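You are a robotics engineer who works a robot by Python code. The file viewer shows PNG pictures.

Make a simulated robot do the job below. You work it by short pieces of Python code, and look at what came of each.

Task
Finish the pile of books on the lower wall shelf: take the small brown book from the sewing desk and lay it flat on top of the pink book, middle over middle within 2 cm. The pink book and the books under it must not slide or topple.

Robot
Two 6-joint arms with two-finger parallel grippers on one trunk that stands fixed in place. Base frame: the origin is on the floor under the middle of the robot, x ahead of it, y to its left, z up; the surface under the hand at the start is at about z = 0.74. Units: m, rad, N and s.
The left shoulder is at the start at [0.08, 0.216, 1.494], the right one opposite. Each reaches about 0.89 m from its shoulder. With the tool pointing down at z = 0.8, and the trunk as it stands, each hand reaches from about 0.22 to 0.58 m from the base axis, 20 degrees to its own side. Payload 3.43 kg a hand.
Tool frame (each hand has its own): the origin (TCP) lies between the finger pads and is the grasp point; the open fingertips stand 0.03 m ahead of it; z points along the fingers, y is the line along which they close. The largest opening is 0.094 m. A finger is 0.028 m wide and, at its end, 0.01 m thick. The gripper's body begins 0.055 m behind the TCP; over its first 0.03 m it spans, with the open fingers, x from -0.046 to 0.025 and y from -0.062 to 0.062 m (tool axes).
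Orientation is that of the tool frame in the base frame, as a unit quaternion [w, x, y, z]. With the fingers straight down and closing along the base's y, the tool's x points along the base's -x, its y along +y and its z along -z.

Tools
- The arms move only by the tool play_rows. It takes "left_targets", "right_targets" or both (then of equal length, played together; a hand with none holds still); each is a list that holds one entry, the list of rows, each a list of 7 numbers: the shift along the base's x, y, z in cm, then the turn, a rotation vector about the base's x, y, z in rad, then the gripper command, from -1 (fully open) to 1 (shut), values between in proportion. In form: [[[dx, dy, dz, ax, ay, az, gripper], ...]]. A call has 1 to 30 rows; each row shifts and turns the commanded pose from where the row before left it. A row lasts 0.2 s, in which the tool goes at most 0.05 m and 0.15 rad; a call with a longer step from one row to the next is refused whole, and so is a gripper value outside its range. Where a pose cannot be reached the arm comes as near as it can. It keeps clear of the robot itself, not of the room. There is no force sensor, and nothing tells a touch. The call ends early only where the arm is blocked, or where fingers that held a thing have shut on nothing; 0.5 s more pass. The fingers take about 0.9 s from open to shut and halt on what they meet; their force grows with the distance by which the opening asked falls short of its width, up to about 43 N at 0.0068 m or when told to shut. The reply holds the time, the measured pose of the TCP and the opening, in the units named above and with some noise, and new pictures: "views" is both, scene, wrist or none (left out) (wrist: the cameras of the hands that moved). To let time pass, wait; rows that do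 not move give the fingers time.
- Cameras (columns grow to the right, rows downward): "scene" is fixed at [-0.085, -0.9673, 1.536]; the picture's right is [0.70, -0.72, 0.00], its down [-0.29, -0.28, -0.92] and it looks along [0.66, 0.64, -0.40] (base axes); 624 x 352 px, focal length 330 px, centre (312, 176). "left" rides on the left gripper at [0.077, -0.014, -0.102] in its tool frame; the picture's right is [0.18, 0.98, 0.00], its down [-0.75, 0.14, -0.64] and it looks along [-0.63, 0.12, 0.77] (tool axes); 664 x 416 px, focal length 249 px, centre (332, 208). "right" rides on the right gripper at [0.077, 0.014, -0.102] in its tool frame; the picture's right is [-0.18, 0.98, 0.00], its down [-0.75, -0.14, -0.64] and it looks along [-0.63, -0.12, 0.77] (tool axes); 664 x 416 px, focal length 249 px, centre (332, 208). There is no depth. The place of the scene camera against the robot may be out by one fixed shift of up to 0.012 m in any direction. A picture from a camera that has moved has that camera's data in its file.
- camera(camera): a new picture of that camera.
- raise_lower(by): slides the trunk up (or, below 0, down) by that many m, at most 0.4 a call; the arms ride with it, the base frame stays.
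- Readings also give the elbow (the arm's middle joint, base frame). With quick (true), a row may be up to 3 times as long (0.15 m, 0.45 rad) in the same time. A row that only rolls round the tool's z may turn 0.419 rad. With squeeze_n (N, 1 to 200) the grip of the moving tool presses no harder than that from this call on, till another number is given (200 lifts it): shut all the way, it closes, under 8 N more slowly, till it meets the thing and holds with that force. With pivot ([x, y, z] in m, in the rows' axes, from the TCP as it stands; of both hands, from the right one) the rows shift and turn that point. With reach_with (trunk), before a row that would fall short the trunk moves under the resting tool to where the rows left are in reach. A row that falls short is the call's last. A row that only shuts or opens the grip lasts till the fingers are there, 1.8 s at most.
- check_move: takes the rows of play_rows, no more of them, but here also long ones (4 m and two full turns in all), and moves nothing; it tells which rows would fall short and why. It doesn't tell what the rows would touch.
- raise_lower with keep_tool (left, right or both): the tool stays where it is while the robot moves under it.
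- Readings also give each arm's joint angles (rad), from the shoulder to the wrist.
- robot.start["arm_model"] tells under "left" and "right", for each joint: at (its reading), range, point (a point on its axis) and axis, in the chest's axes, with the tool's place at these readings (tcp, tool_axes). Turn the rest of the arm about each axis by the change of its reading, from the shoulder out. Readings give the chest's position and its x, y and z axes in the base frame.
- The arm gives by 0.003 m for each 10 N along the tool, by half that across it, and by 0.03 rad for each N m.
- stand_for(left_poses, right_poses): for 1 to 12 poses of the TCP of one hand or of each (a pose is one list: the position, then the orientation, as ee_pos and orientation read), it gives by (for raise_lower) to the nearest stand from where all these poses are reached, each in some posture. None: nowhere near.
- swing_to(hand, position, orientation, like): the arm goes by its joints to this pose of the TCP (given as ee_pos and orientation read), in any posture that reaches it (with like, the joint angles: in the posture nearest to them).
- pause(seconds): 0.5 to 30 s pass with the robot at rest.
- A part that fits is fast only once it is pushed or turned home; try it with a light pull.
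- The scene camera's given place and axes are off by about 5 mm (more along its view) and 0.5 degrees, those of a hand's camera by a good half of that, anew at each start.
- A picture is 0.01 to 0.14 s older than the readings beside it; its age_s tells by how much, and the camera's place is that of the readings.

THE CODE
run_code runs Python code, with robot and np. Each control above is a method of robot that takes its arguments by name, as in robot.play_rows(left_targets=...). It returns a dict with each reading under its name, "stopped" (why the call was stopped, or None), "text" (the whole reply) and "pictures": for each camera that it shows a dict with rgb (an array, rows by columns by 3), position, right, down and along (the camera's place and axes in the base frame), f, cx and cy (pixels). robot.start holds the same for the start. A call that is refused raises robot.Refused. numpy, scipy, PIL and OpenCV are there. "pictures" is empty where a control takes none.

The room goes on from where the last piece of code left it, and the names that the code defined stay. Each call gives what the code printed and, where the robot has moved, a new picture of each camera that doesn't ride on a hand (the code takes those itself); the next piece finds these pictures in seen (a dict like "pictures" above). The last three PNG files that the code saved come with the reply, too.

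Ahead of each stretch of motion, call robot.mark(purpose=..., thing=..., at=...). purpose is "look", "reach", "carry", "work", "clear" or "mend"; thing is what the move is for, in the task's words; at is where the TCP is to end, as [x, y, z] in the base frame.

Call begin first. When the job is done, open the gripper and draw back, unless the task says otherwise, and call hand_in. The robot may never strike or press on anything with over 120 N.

Request:
begin()

```text
The code runs in /workdir/runs/start0.
clock: 0.0
left_ee_pos: [0.6821, 0.2148, 1.1701]
left_orientation: [0.0, -0.002, 1.0, 0.0]
left_gripper_width: 0.094
left_joint angles: [0.0, 0.848, 0.0, 1.136, 0.0, -1.984, 0.002]
left_elbow: [0.3779, 0.2136, 1.2812]
right_ee_pos: [0.4003, -0.7464, 1.1603]
right_orientation: [0.0, 0.0, 1.0, 0.0]
right_gripper_width: 0.094
right_joint angles: [1.028, 0.904, 0.0, 1.0, 0.0, -1.902, -1.028]
right_elbow: [0.2392, -0.4784, 1.2982]
trunk travel left (down, up): [-0.825, 0.015]
chest position: [0.0012, -0.0011, 1.4932]
chest axes: [[1.0, 0.0, -0.0003], [0.0, 1.0, 0.0001], [0.0003, -0.0001, 1.0]]
at 0 s; pictures: scene
```

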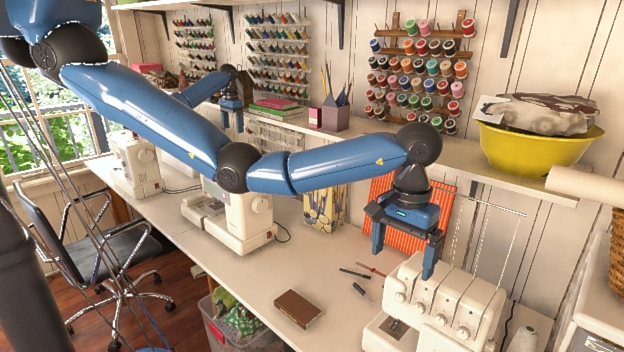

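```python
from PIL import Image
import json
print(robot.start.keys())
print(robot.start['arm_model'])
P={}
for c in ['scene','left','right']:
    r=robot.camera(camera=c)
    p=r['pictures'][c]; P[c]=p
    print(c,{k:v for k,v in p.items() if k!='rgb'})
    im=Image.fromarray(p['rgb']); im.resize((im.width*2,im.height*2),Image.LANCZOS).save(c+'.png')
print(r['text'])
```

```text
dict_keys(['stopped', 'text', 'clock', 'left_ee_pos', 'left_orientation', 'left_gripper_width', 'left_joint angles', 'left_elbow', 'right_ee_pos', 'right_orientation', 'right_gripper_width', 'right_joint angles', 'right_elbow', 'trunk travel left (down, up)', 'chest position', 'chest axes', 'pictures', 'arm_model'])
{'left': {'at': [0.0, 0.84893, 0.0, 1.13621, 0.00087, -1.98496, 0.00209], 'range': [[-1.8675, 1.8675], [-1.15192, 2.16421], [0.0, 0.0], [0.03491, 2.56563], [-2.86234, 2.86234], [-2.00713, 2.00713], [-3.00197, 3.00197]], 'point': [[0.0795, 0.2158, 0.1021], [0.0796, 0.2158, 0.0002], [0.1612, 0.2158, -0.0716], [0.3761, 0.2158, -0.2114], [0.4841, 0.2158, -0.2044], [0.6817, 0.2158, -0.1174], [0.6817, 0.2158, -0.1874]], 'axis': [[-0.0003, 0.0001, 1.0], [0.0001, -1.0, 0.0001], [0.0, 0.0, 0.0], [0.0001, -1.0, 0.0001], [-0.9152, -0.0001, -0.4029], [-0.0003, -1.0, 0.0009], [-0.0004, 0.0009, 1.0]], 'slides': [False, False, False, False, False, False, False], 'tcp': [0.6818, 0.2157, -0.3224], 'tool_axes': [[-1.0, -0.0018, -0.0004], [-0.0018, 1.0, -0.0009], [0.0004, -0.0009, -1.0]]}, 'right': {'at': [1.02817, 0.90356, 0.0, 0.99955, 0.0, -1.90311, -1.02782], 'range': [[-1.8675, 1.8675], [-1.15192, 2.16421], [0.0, 0.0], [0.03491, 2.56563], [-2.86234, 2.86234], [-2.00713, 2.00713], [-3.00197, 3.00197]], 'point': [[0.0795, -0.2154, 0.1021], [0.0796, -0.2154, 0.0003], [0.1237, -0.2886, -0.067], [0.2385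, -0.4789, -0.1949], [0.2943, -0.5715, -0.1967], [0.3997, -0.7463, -0.1262], [0.3998, -0.7463, -0.1962]], 'axis': [[0.0003, -0.0001, -1.0], [-0.8563, -0.5164, -0.0002], [0.0, 0.0, 0.0], [-0.8563, -0.5164, -0.0002], [0.4881, -0.8094, 0.3265], [-0.8563, -0.5165, -0.0002], [0.0003, -0.0001, -1.0]], 'slides': [False, False, False, False, False, False, False], 'tcp': [0.3998, -0.7463, -0.3312], 'tool_axes': [[-1.0, 0.0003, -0.0003], [0.0003, 1.0, -0.0001], [0.0003, -0.0001, -1.0]]}}
scene {'position': array([-0.085 , -0.9673,  1.536 ]), 'right': array([ 0.6963, -0.7178,  0.    ]), 'down': array([-0.286 , -0.2774, -0.9172]), 'along': array([ 0.6583,  0.6386, -0.3985]), 'f': 330.2, 'cx': 312.0, 'cy': 176.0, 'age_s': 0.023}
left {'position': array([0.6065, 0.199 , 1.2711]), 'right': array([-1.864e-01,  9.825e-01,  2.000e-04]), 'down': array([0.7541, 0.1429, 0.6409]), 'along': array([ 0.6297,  0.1197, -0.7676]), 'f': 249.0, 'cx': 332.0, 'cy': 208.0, 'age_s': 0.023}
right {'position': array([ 0.3249, -0.7313,  1.264 ]), 'right': array([1.850e-01, 9.828e-01, 9.000e-04]), 'down': array([ 0.7542, -0.1424,  0.6409]), 'along': array([ 0.63  , -0.1179, -0.7676]), 'f': 249.0, 'cx': 332.0, 'cy': 208.0, 'age_s': 0.019}
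taken
at 0 s; pictures: scene.png, left.png, right.png
```

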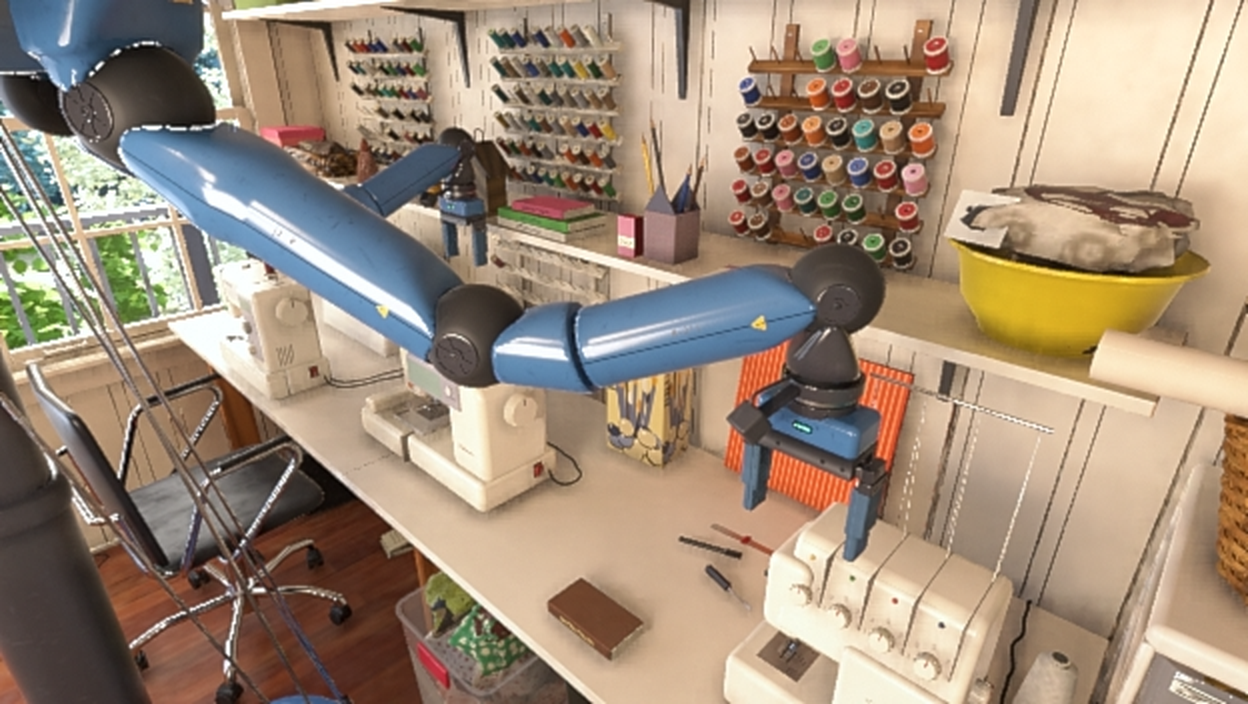

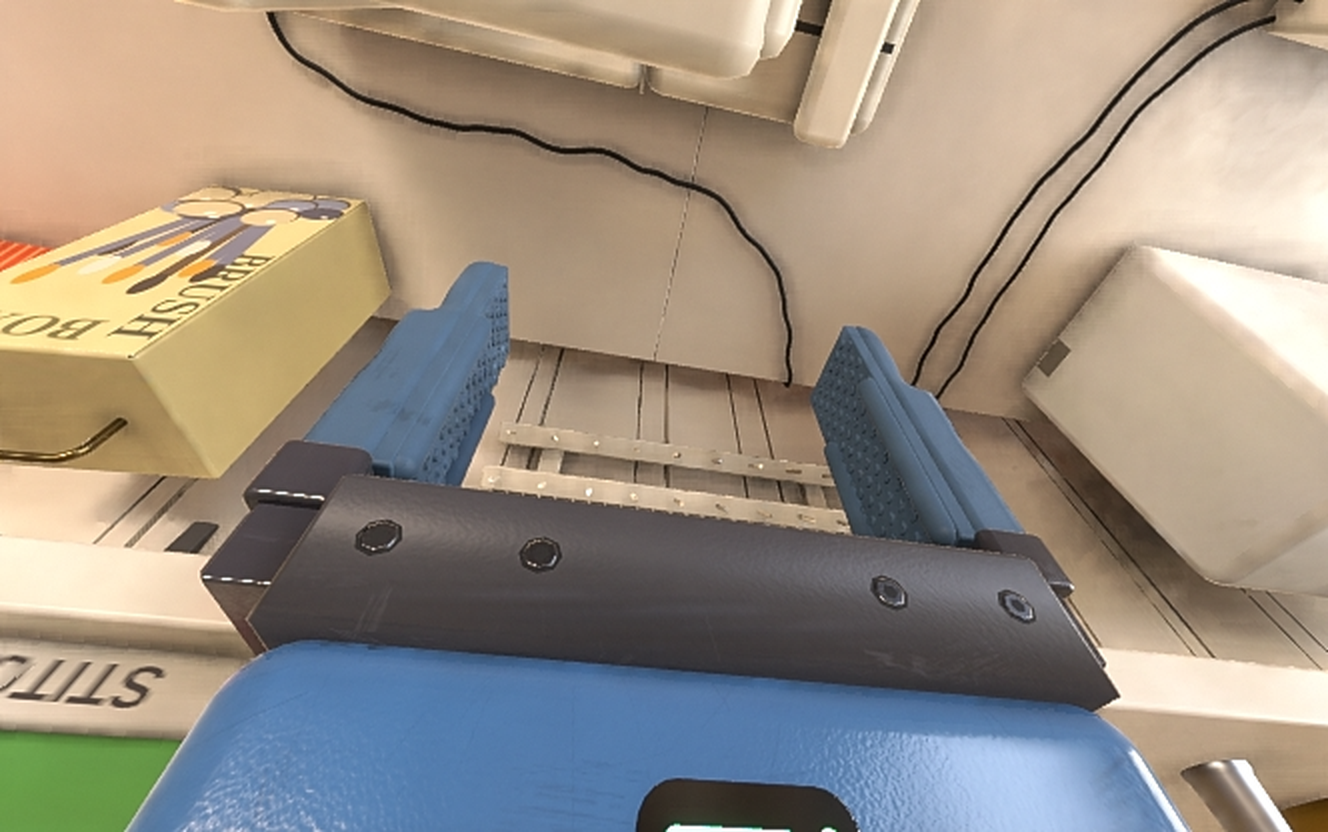

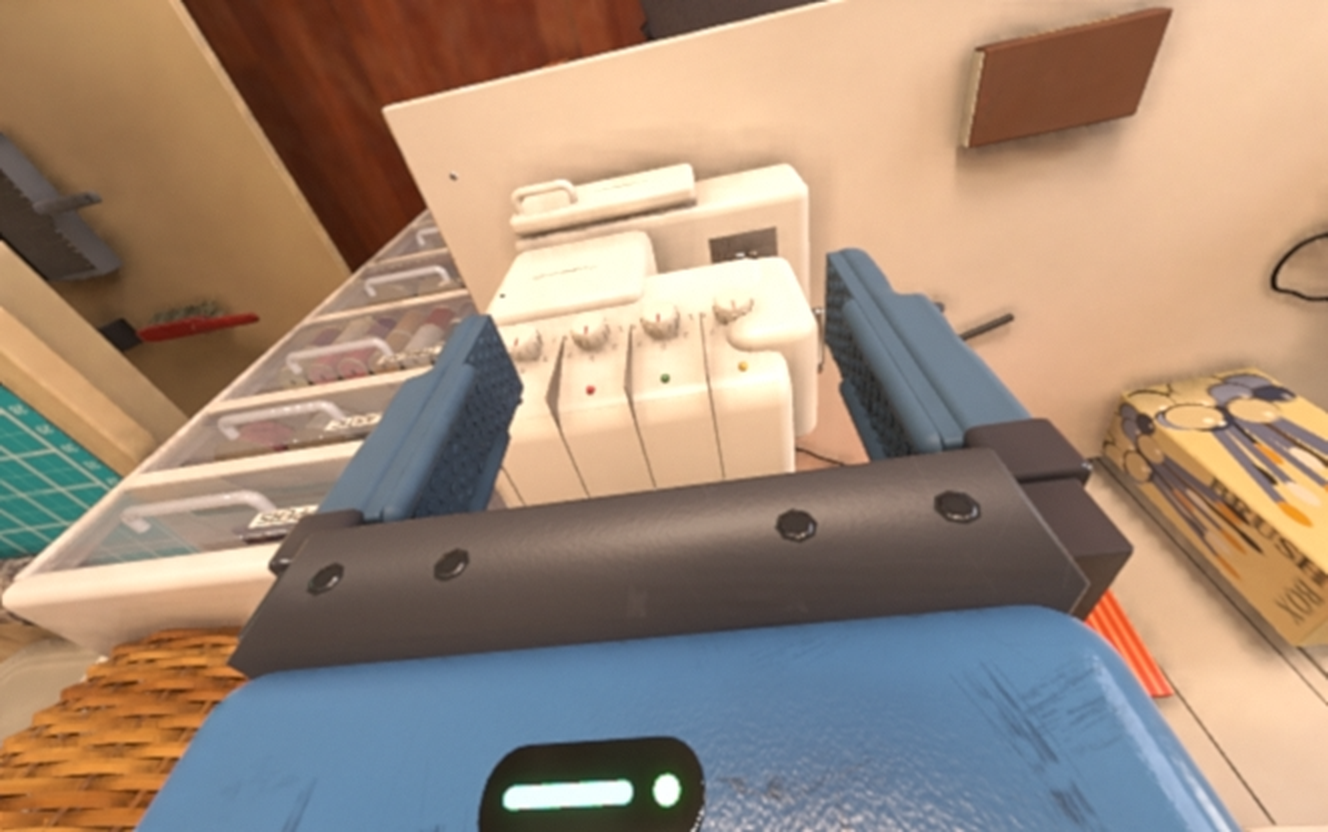

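```python
from PIL import ImageDraw
def zoom(p,box,s,name,grid=10):
    im=Image.fromarray(p['rgb']).crop(box); im=im.resize((im.width*s,im.height*s),Image.BICUBIC)
    d=ImageDraw.Draw(im)
    for x in range((box[0]//grid+1)*grid,box[2],grid):
        X=(x-box[0])*s; d.line([X,0,X,8],fill=(0,0,255)); d.text((X+2,8),str(x),fill=(0,0,255))
    for y in range((box[1]//grid+1)*grid,box[3],grid):
        Y=(y-box[1])*s; d.line([0,Y,8,Y],fill=(0,0,255)); d.text((10,Y-4),str(y),fill=(0,0,255))
    im.save(name)
def avg(c,n=6):
    ps=[robot.camera(camera=c)['pictures'][c] for i in range(n)]
    p=dict(ps[0]); p['rgb']=np.mean([q['rgb'].astype(float) for q in ps],0).round().astype(np.uint8)
    for k in ['position','right','down','along']: p[k]=np.mean([q[k] for q in ps],0)
    return p
S0=avg('scene'); R0=avg('right'); L0=avg('left')
zoom(S0,(260,275,340,340),14,'a.png')
zoom(S0,(225,75,355,145),10,'b.png')
zoom(R0,(465,0,600,90),9,'c.png')
```

```text
at 0 s; pictures: a.png, b.png, c.png
```

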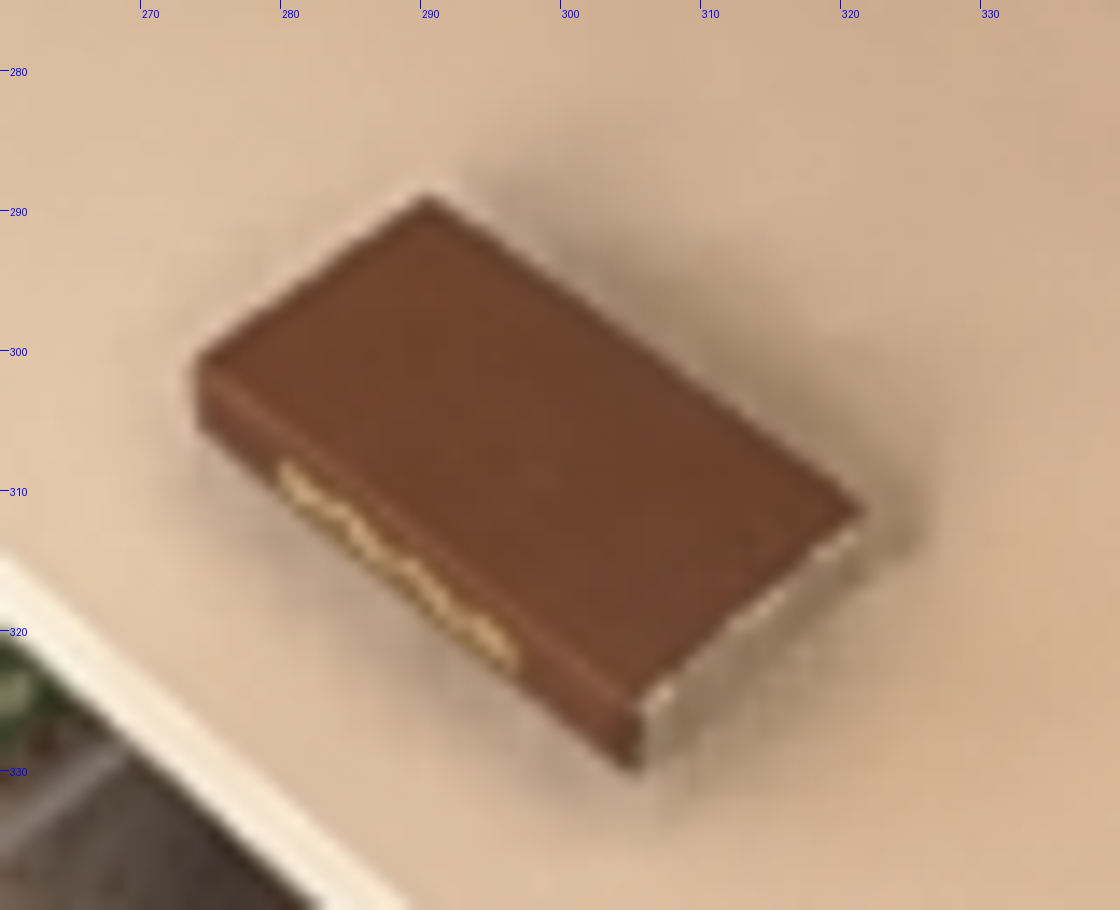

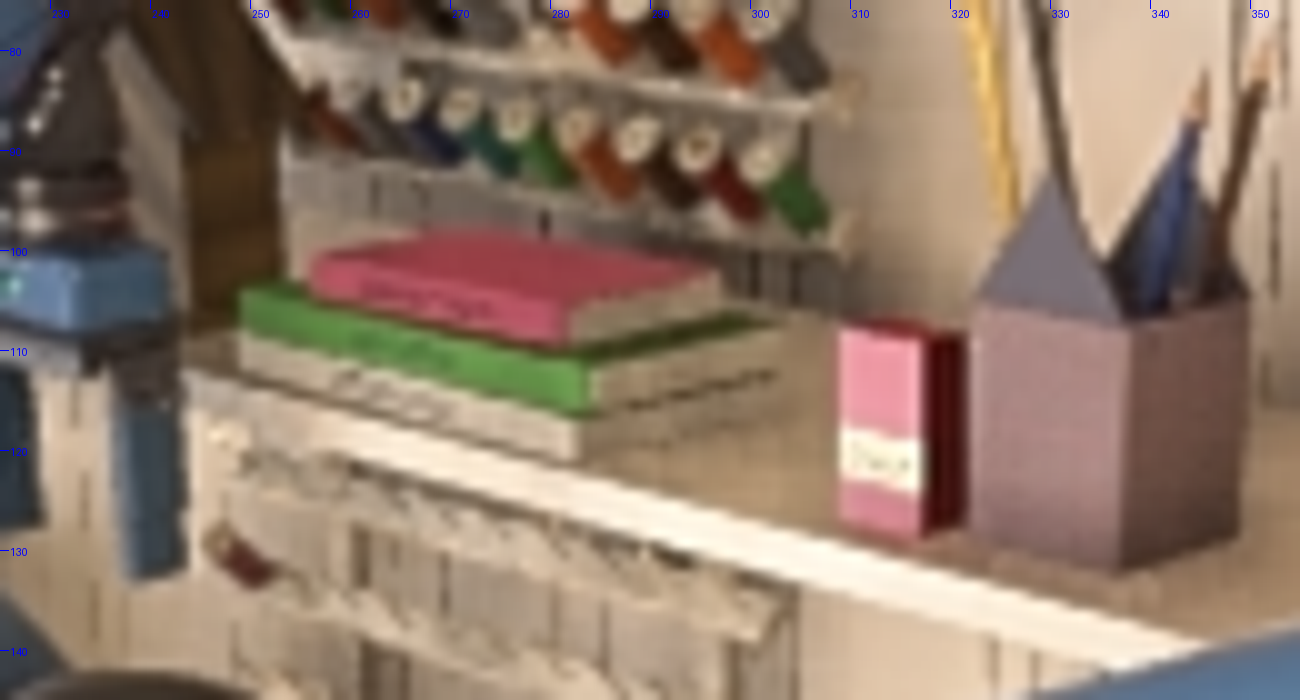

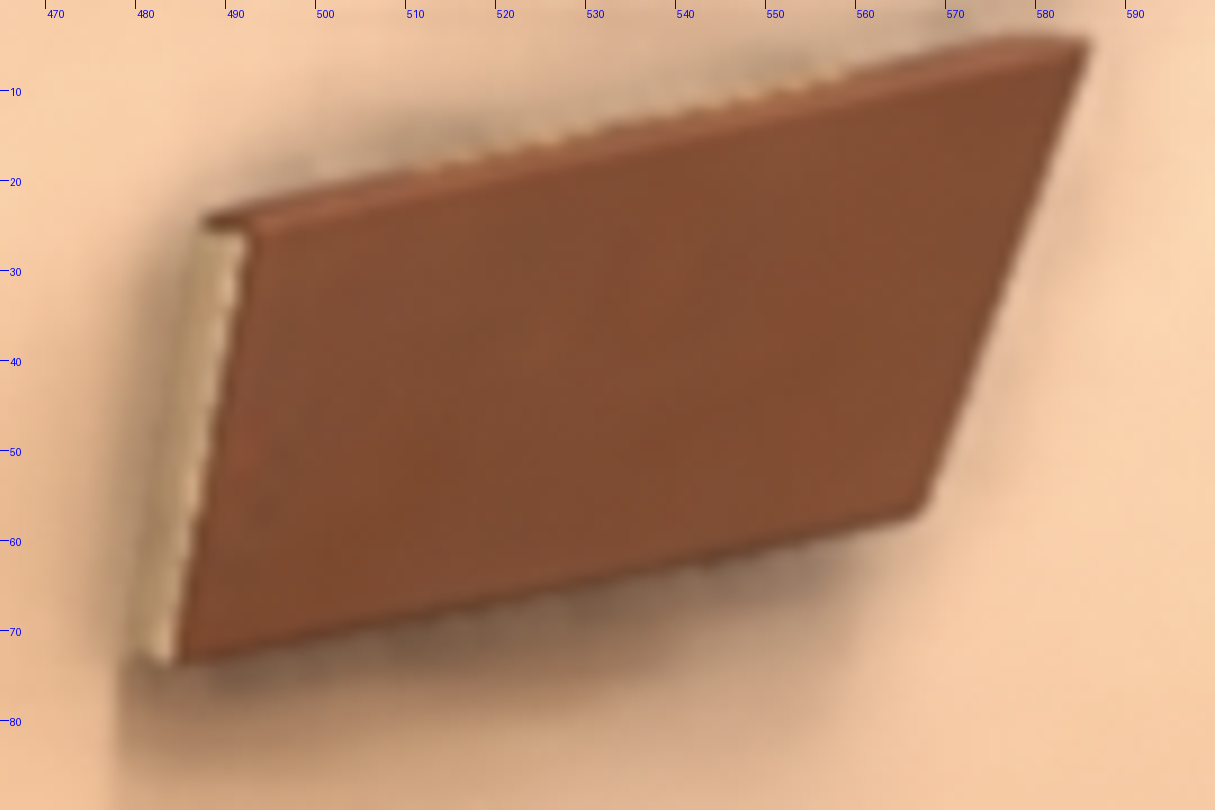

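```python
np.set_printoptions(precision=4,suppress=True)
def ray(p,u,v):
    d=np.array(p['along'])+np.array(p['right'])*(u-p['cx'])/p['f']+np.array(p['down'])*(v-p['cy'])/p['f']
    return np.array(p['position']),d/np.linalg.norm(d)
def onz(p,u,v,z):
    o,d=ray(p,u,v); return o+d*(z-o[2])/d[2]
def onx(p,u,v,x):
    o,d=ray(p,u,v); return o+d*(x-o[0])/d[0]
def tri(*obs):
    A=np.zeros((3,3));b=np.zeros(3);rs=[ray(*o) for o in obs]
    for o,d in rs:
        M=np.eye(3)-np.outer(d,d);A+=M;b+=M@o
    X=np.linalg.solve(A,b)
    return X,[round(float(np.linalg.norm(np.cross(X-o,d))),4) for o,d in rs]
def proj(p,X):
    d=np.array(X)-p['position']; z=d@p['along']
    return np.array([p['cx']+p['f']*(d@p['right'])/z,p['cy']+p['f']*(d@p['down'])/z])
s=dict(A=(274.1,300.6),B=(290.7,288.8),C=(322,311.4),D=(305.6,325.6),Db=(305.6,330.6))
r=dict(A=(586.3,4.7),B=(567.4,57.3),C=(484.3,74),D=(492.6,25.3),Db=(487.6,24.2))
for k in s: print(k,tri((S0,*s[k]),(R0,*r[k])),onz(S0,*s[k],.76),onz(R0,*r[k],.76))
for z in [1.2,1.22,1.24,1.26,1.28,1.3]:
    print(z,[onz(S0,u,v,z) for u,v in [(256,100.8),(272,97.8),(297,101.8),(281.7,105.2)]])
zoom(L0,(0,250,140,416),7,'a.png')
zoom(L0,(524,280,664,416),7,'b.png')
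zoom(S0,(100,0,420,170),4,'c.png',20)
```

```text
A (array([ 0.4046, -0.3312,  0.7584]), [0.0058, 0.0058]) [ 0.4053 -0.325   0.76  ] [ 0.4043 -0.3398  0.76  ]
B (array([ 0.4792, -0.3273,  0.7544]), [0.0062, 0.0062]) [ 0.4772 -0.324   0.76  ] [ 0.477  -0.3396  0.76  ]
C (array([ 0.4752, -0.4732,  0.7645]), [0.0063, 0.0063]) [ 0.4781 -0.4633  0.76  ] [ 0.4778 -0.4775  0.76  ]
D (array([ 0.4026, -0.4753,  0.7657]), [0.0057, 0.0057]) [ 0.4061 -0.4651  0.76  ] [ 0.4047 -0.4786  0.76  ]
Db (array([ 0.4026, -0.4746,  0.7461]), [0.0052, 0.0052]) [ 0.3939 -0.4774  0.76  ] [ 0.4017 -0.4869  0.76  ]
1.2 [array([0.9877, 0.492 , 1.2   ]), array([1.1043, 0.4992, 1.2   ]), array([1.1217, 0.3138, 1.2   ]), array([1.0066, 0.3044, 1.2   ])]
1.22 [array([0.9238, 0.4051, 1.22  ]), array([1.0335, 0.412 , 1.22  ]), array([1.0498, 0.2375, 1.22  ]), array([0.9416, 0.2287, 1.22  ])]
1.24 [array([0.86  , 0.3182, 1.24  ]), array([0.9627, 0.3247, 1.24  ]), array([0.978 , 0.1613, 1.24  ]), array([0.8766, 0.153 , 1.24  ])]
1.26 [array([0.7961, 0.2314, 1.26  ]), array([0.892 , 0.2374, 1.26  ]), array([0.9062, 0.085 , 1.26  ]), array([0.8117, 0.0773, 1.26  ])]
1.28 [array([0.7323, 0.1445, 1.28  ]), array([0.8212, 0.1501, 1.28  ]), array([0.8344, 0.0088, 1.28  ]), array([0.7467, 0.0016, 1.28  ])]
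1.3 [array([0.6684, 0.0577, 1.3   ]), array([0.7504, 0.0628, 1.3   ]), array([ 0.7625, -0.0675,  1.3   ]), array([ 0.6817, -0.0741,  1.3   ])]
at 0 s; pictures: a.png, b.png, c.png
```

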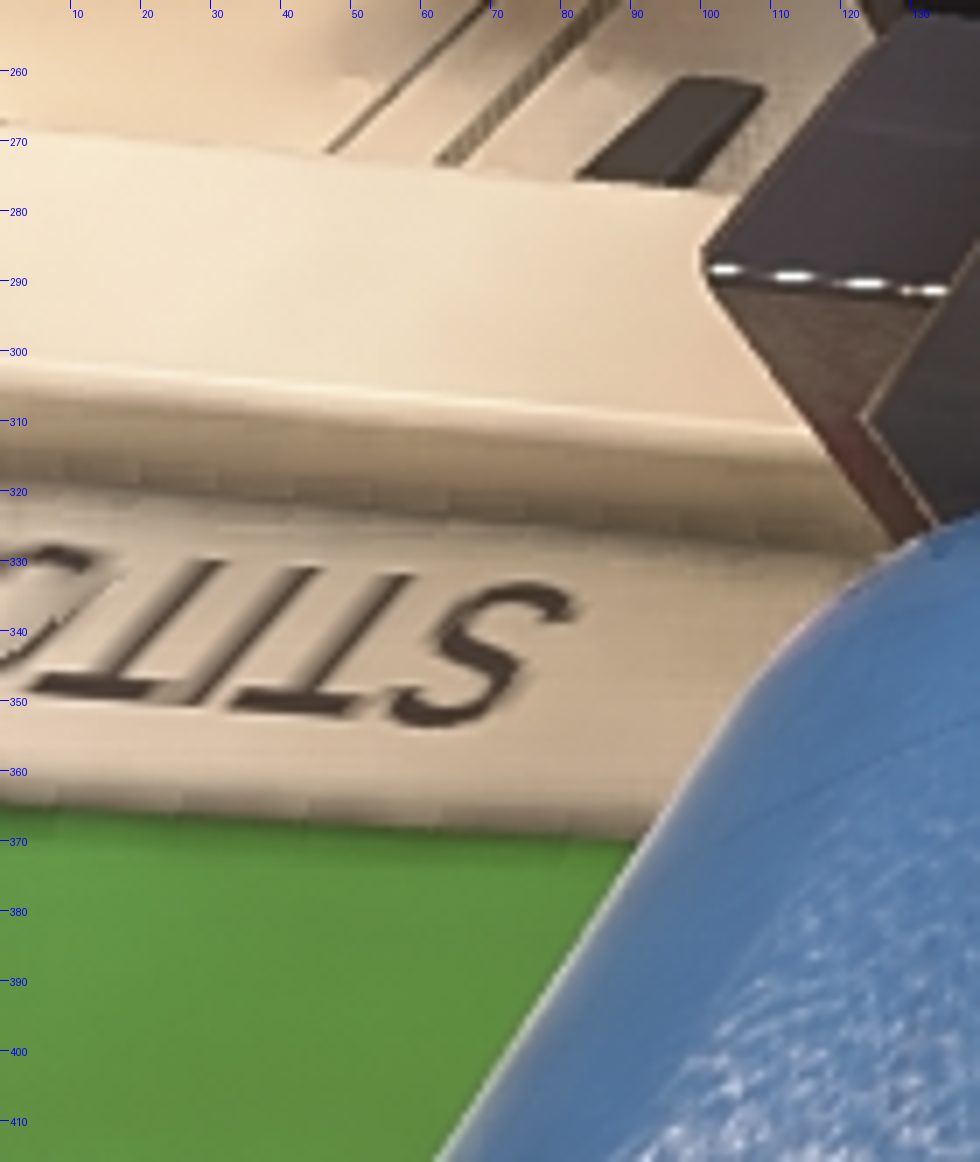

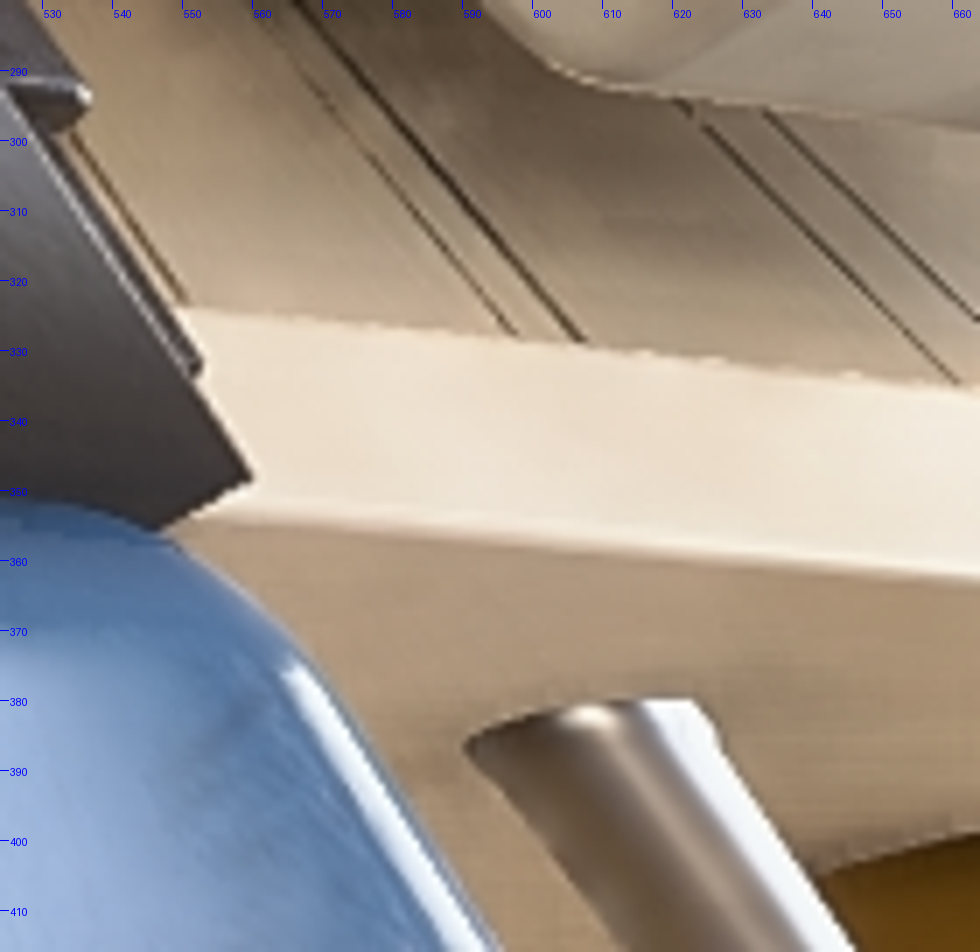

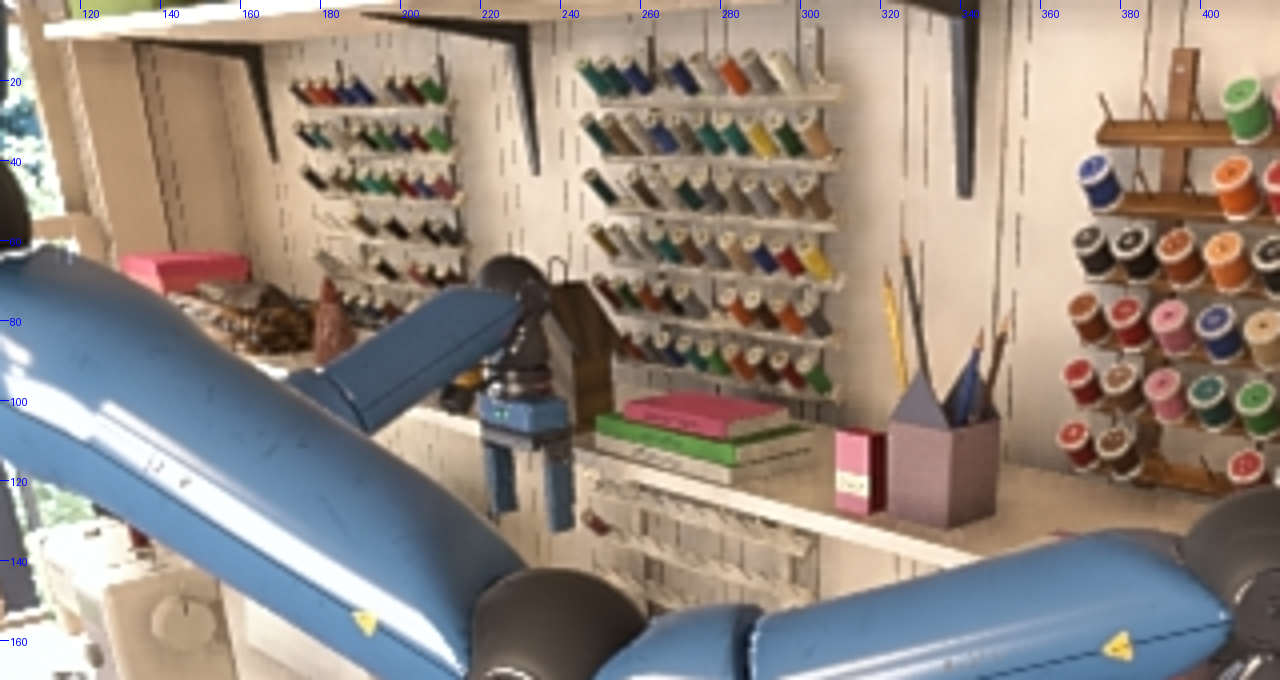

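```python
def xz(o1,o2):
    (a,d),(b,e)=ray(*o1),ray(*o2)
    t=np.linalg.solve(np.array([[d[0],-e[0]],[d[2],-e[2]]]),[b[0]-a[0],b[2]-a[2]])
    return a+d*t[0],b+e*t[1]
print('top edge',xz((S0,283,121.8),(L0,60,308)),xz((S0,320,132),(L0,600,357)))
print('bottom edge',xz((S0,283,126.5),(L0,46,271.8)),xz((S0,320,137.5),(L0,600,328)))
print('green/beige',xz((S0,283,116.3),(L0,40,367)),xz((S0,249,107.8),(L0,40,367)))
print('beige/shelf',xz((S0,283,120.8),(L0,40,322)))
print('desk back',onz(L0,327,180,.74),onz(L0,500,208,.74))
print('brush box', [onz(L0,u,v,.74) for u,v in [(102,93),(183,100),(195,146)]], onz(R0,562,195,.74),onz(R0,551,227,.74),onz(R0,640,184,.74),onz(S0,332,234,.74),onz(S0,304,221,.74))
print('desk front', onz(R0,192,54,.74),onz(R0,410,2,.74), onz(S0,260,314.3,.74),onz(S0,288,339,.74))
zoom(S0,(160,160,360,280),6,'a.png')
zoom(S0,(330,170,560,352),5,'b.png')
```

```text
top edge (array([ 0.6267, -0.1417,  1.262 ]), array([0.6267, 0.1831, 1.262 ])) (array([ 0.6669, -0.2735,  1.2447]), array([0.6669, 0.2857, 1.2447]))
bottom edge (array([ 0.7046, -0.0504,  1.214 ]), array([0.7046, 0.107 , 1.214 ])) (array([ 0.7242, -0.2209,  1.203 ]), array([0.7242, 0.384 , 1.203 ]))
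green/beige (array([0.7969, 0.0546, 1.2197]), array([0.7969, 0.0642, 1.2197])) (array([0.8062, 0.3025, 1.2172]), array([0.8062, 0.0576, 1.2172]))
beige/shelf (array([ 0.4891, -0.3015,  1.3178]), array([0.4891, 0.2942, 1.3178]))
desk back [0.9535 0.2521 0.74  ] [0.9552 0.7406 0.74  ]
brush box [array([ 0.833 , -0.2273,  0.74  ]), array([ 0.8168, -0.0703,  0.74  ]), array([ 0.9184, -0.0624,  0.74  ])] [ 0.8235 -0.2092  0.74  ] [ 0.9455 -0.1944  0.74  ] [ 0.8223 -0.0281  0.74  ] [ 0.8399 -0.1901  0.74  ] [ 0.8311 -0.0273  0.74  ]
desk front [ 0.3517 -0.9934  0.74  ] [ 0.3507 -0.607   0.74  ] [ 0.3512 -0.321   0.74  ] [ 0.3512 -0.4494  0.74  ]
at 0 s; pictures: a.png, b.png
```

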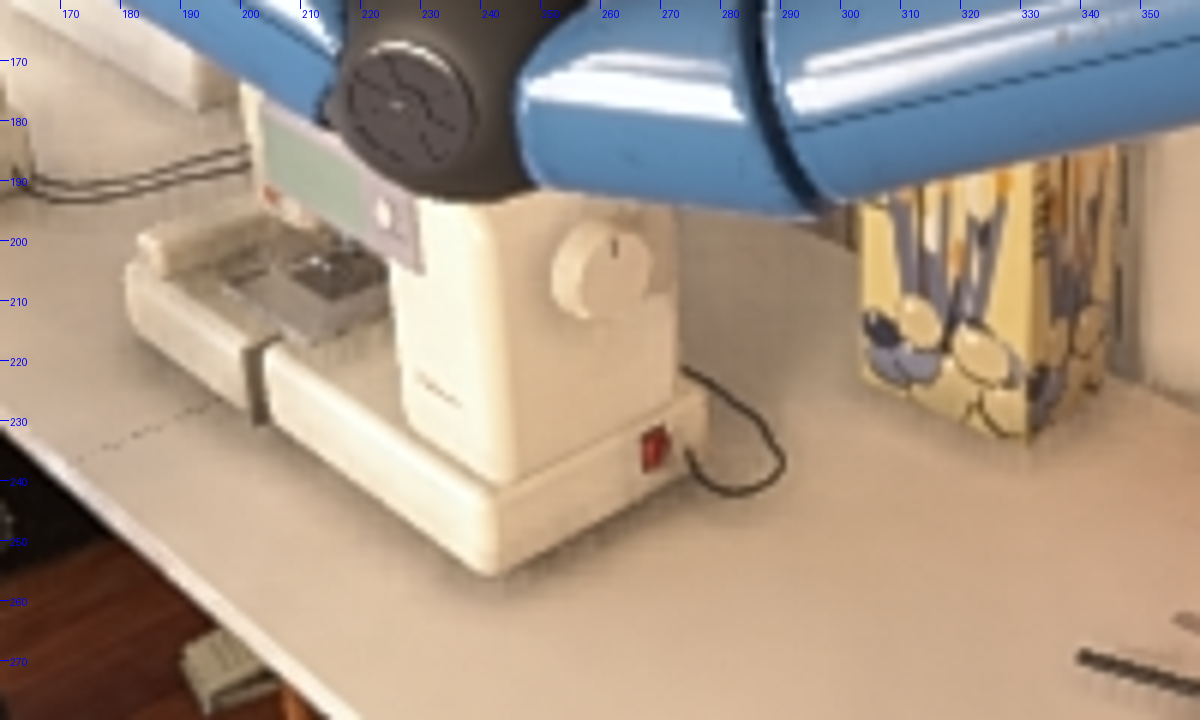

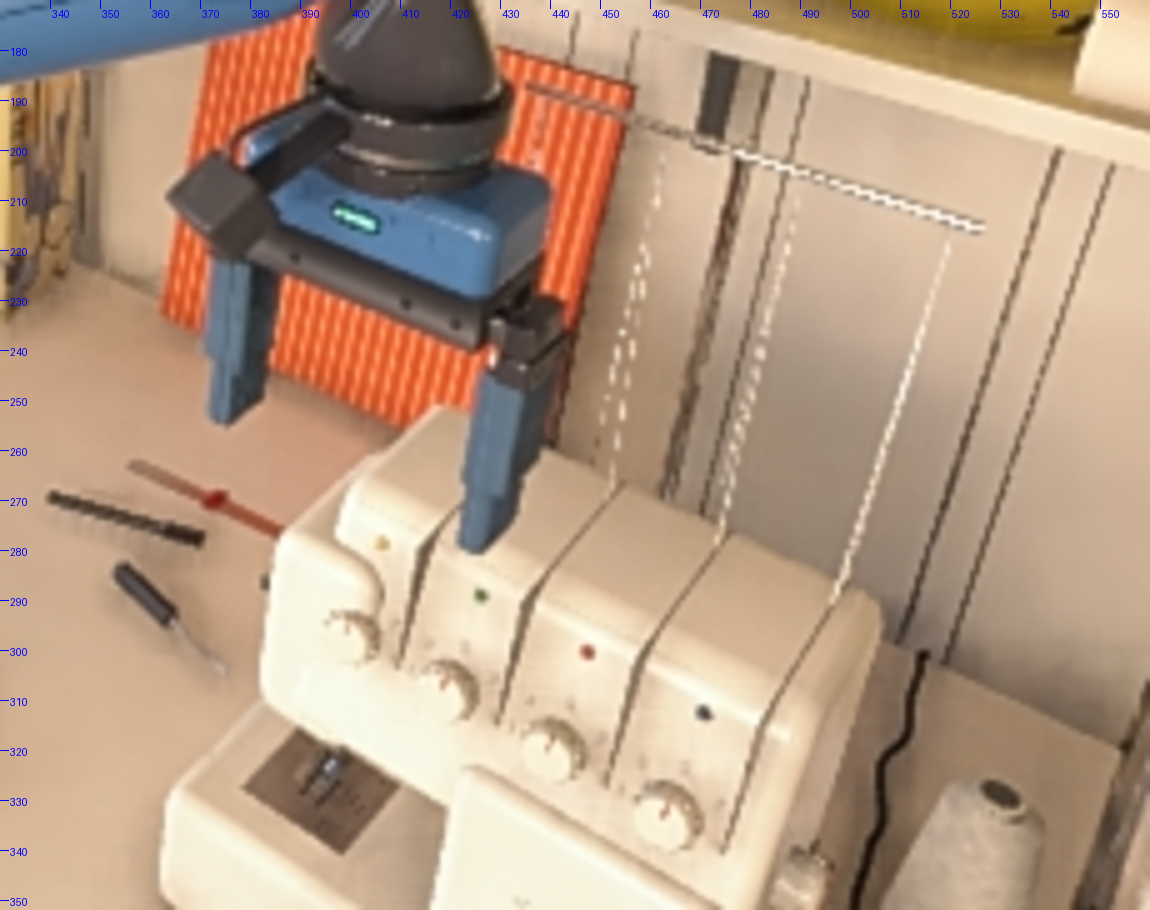

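```python
print('S',tri((S0,259.3,112.6),(L0,69,343)))
for x in [.955,.97,.985]: print('wall',onx(S0,352,115.5,x),onx(S0,470,139.5,x))
for x in [.76,.78,.8,.82]:
    print(x,'L top',onx(L0,60,308,x),onx(L0,600,357,x),'bot',onx(L0,46,271.8,x),'g/b',onx(L0,40,367,x+.02),'S',onx(S0,283,121.8,x),onx(S0,500,181.5,x))
print('overlock dots',tri((S0,406.5,278.5),(R0,371.5,183.3)),tri((S0,426,289),(R0,332.3,189)),tri((S0,447.5,300.2),(R0,295.3,195)))
print('overlock base',onz(R0,398,82,.80),onz(R0,404,93,.8),onz(S0,364,330,.8))
print('sew',onz(S0,241,256,.74),onz(S0,278,234,.74),onz(S0,181,214,.74))
print('tcp L',proj(S0,[.6821,.2148-.052,1.14]),proj(S0,[.6821,.2148+.052,1.14]),'R',proj(S0,[.4003,-.7464-.052,1.13]),proj(S0,[.4003,-.7464+.052,1.13]))
zoom(S0,(210,90,310,140),13,'a.png',5)
zoom(S0,(440,110,600,220),8,'b.png')
```

```text
S (array([0.7251, 0.119 , 1.2337]), [0.0028, 0.0028])
wall [ 0.955  -0.1792  1.2346] [ 0.955  -0.6361  1.234 ]
wall [ 0.97   -0.1678  1.2302] [ 0.97   -0.6313  1.2296]
wall [ 0.985  -0.1565  1.2259] [ 0.985  -0.6266  1.2253]
0.76 L top [0.76   0.0779 1.2021] [0.76   0.4192 1.2042] bot [0.76   0.0551 1.1818] g/b [0.78   0.0762 1.2243] S [0.76   0.0129 1.2107] [ 0.76  -0.786  1.203]
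0.78 L top [0.78   0.0622 1.1932] [0.78   0.4479 1.1954] bot [0.78   0.0363 1.1701] g/b [0.8    0.062  1.2189] S [0.78   0.0361 1.203 ] [ 0.78   -0.7817  1.1951]
0.8 L top [0.8    0.0464 1.1842] [0.8    0.4765 1.1867] bot [0.8    0.0176 1.1585] g/b [0.82   0.0479 1.2135] S [0.8    0.0593 1.1953] [ 0.8    -0.7774  1.1872]
0.82 L top [0.82   0.0306 1.1752] [0.82   0.5052 1.178 ] bot [ 0.82   -0.0012  1.1468] g/b [0.84   0.0337 1.2081] S [0.82   0.0825 1.1876] [ 0.82   -0.7731  1.1794]
overlock dots (array([ 0.4818, -0.7148,  1.036 ]), [0.0037, 0.0037]) (array([ 0.4835, -0.7595,  1.0335]), [0.0029, 0.0029]) (array([ 0.4873, -0.8046,  1.0298]), [0.0021, 0.0021])
overlock base [ 0.4513 -0.6401  0.8   ] [ 0.4712 -0.63    0.8   ] [ 0.4802 -0.6144  0.8   ]
sew [ 0.4783 -0.0366  0.74  ] [ 0.6779 -0.0231  0.74  ] [0.4664 0.4405 0.74  ]
tcp L [245.9218 135.5334] [231.957 130.82 ] R [433.4466 280.6635] [383.5401 255.528 ]
at 0 s; pictures: a.png, b.png
```

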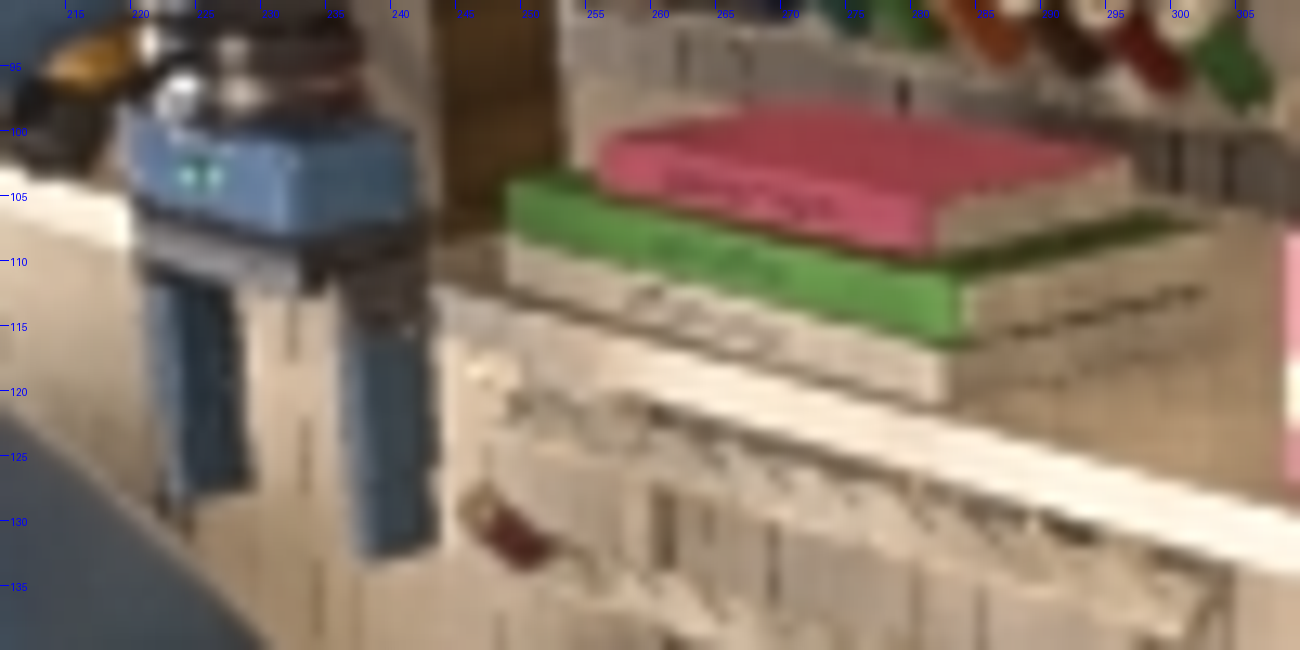

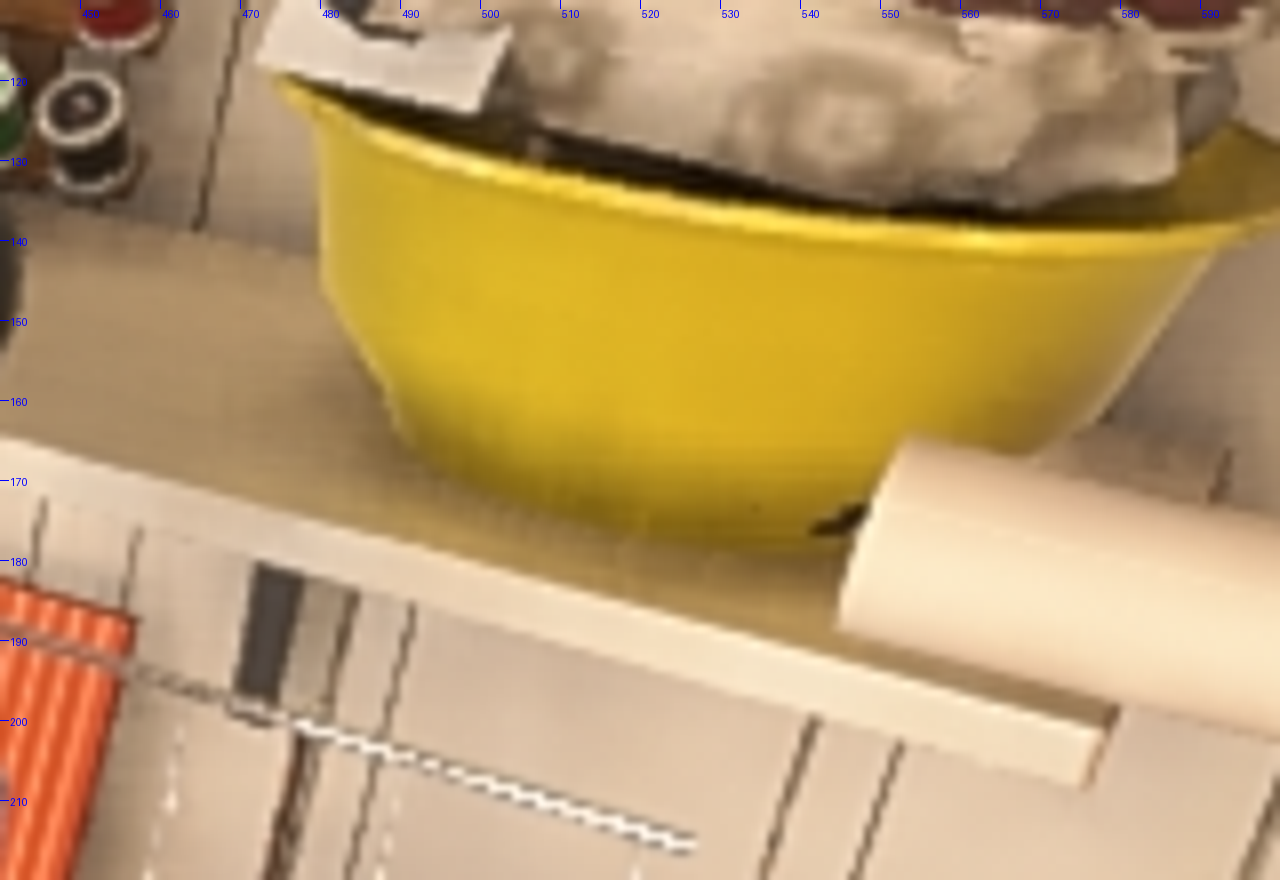

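```python
zoom(S0,(330,235,460,320),10,'a.png')
zoom(R0,(440,100,664,340),5,'b.png')
zoom(L0,(0,0,240,250),5,'c.png')
```

```text
at 0 s; pictures: a.png, b.png, c.png
```

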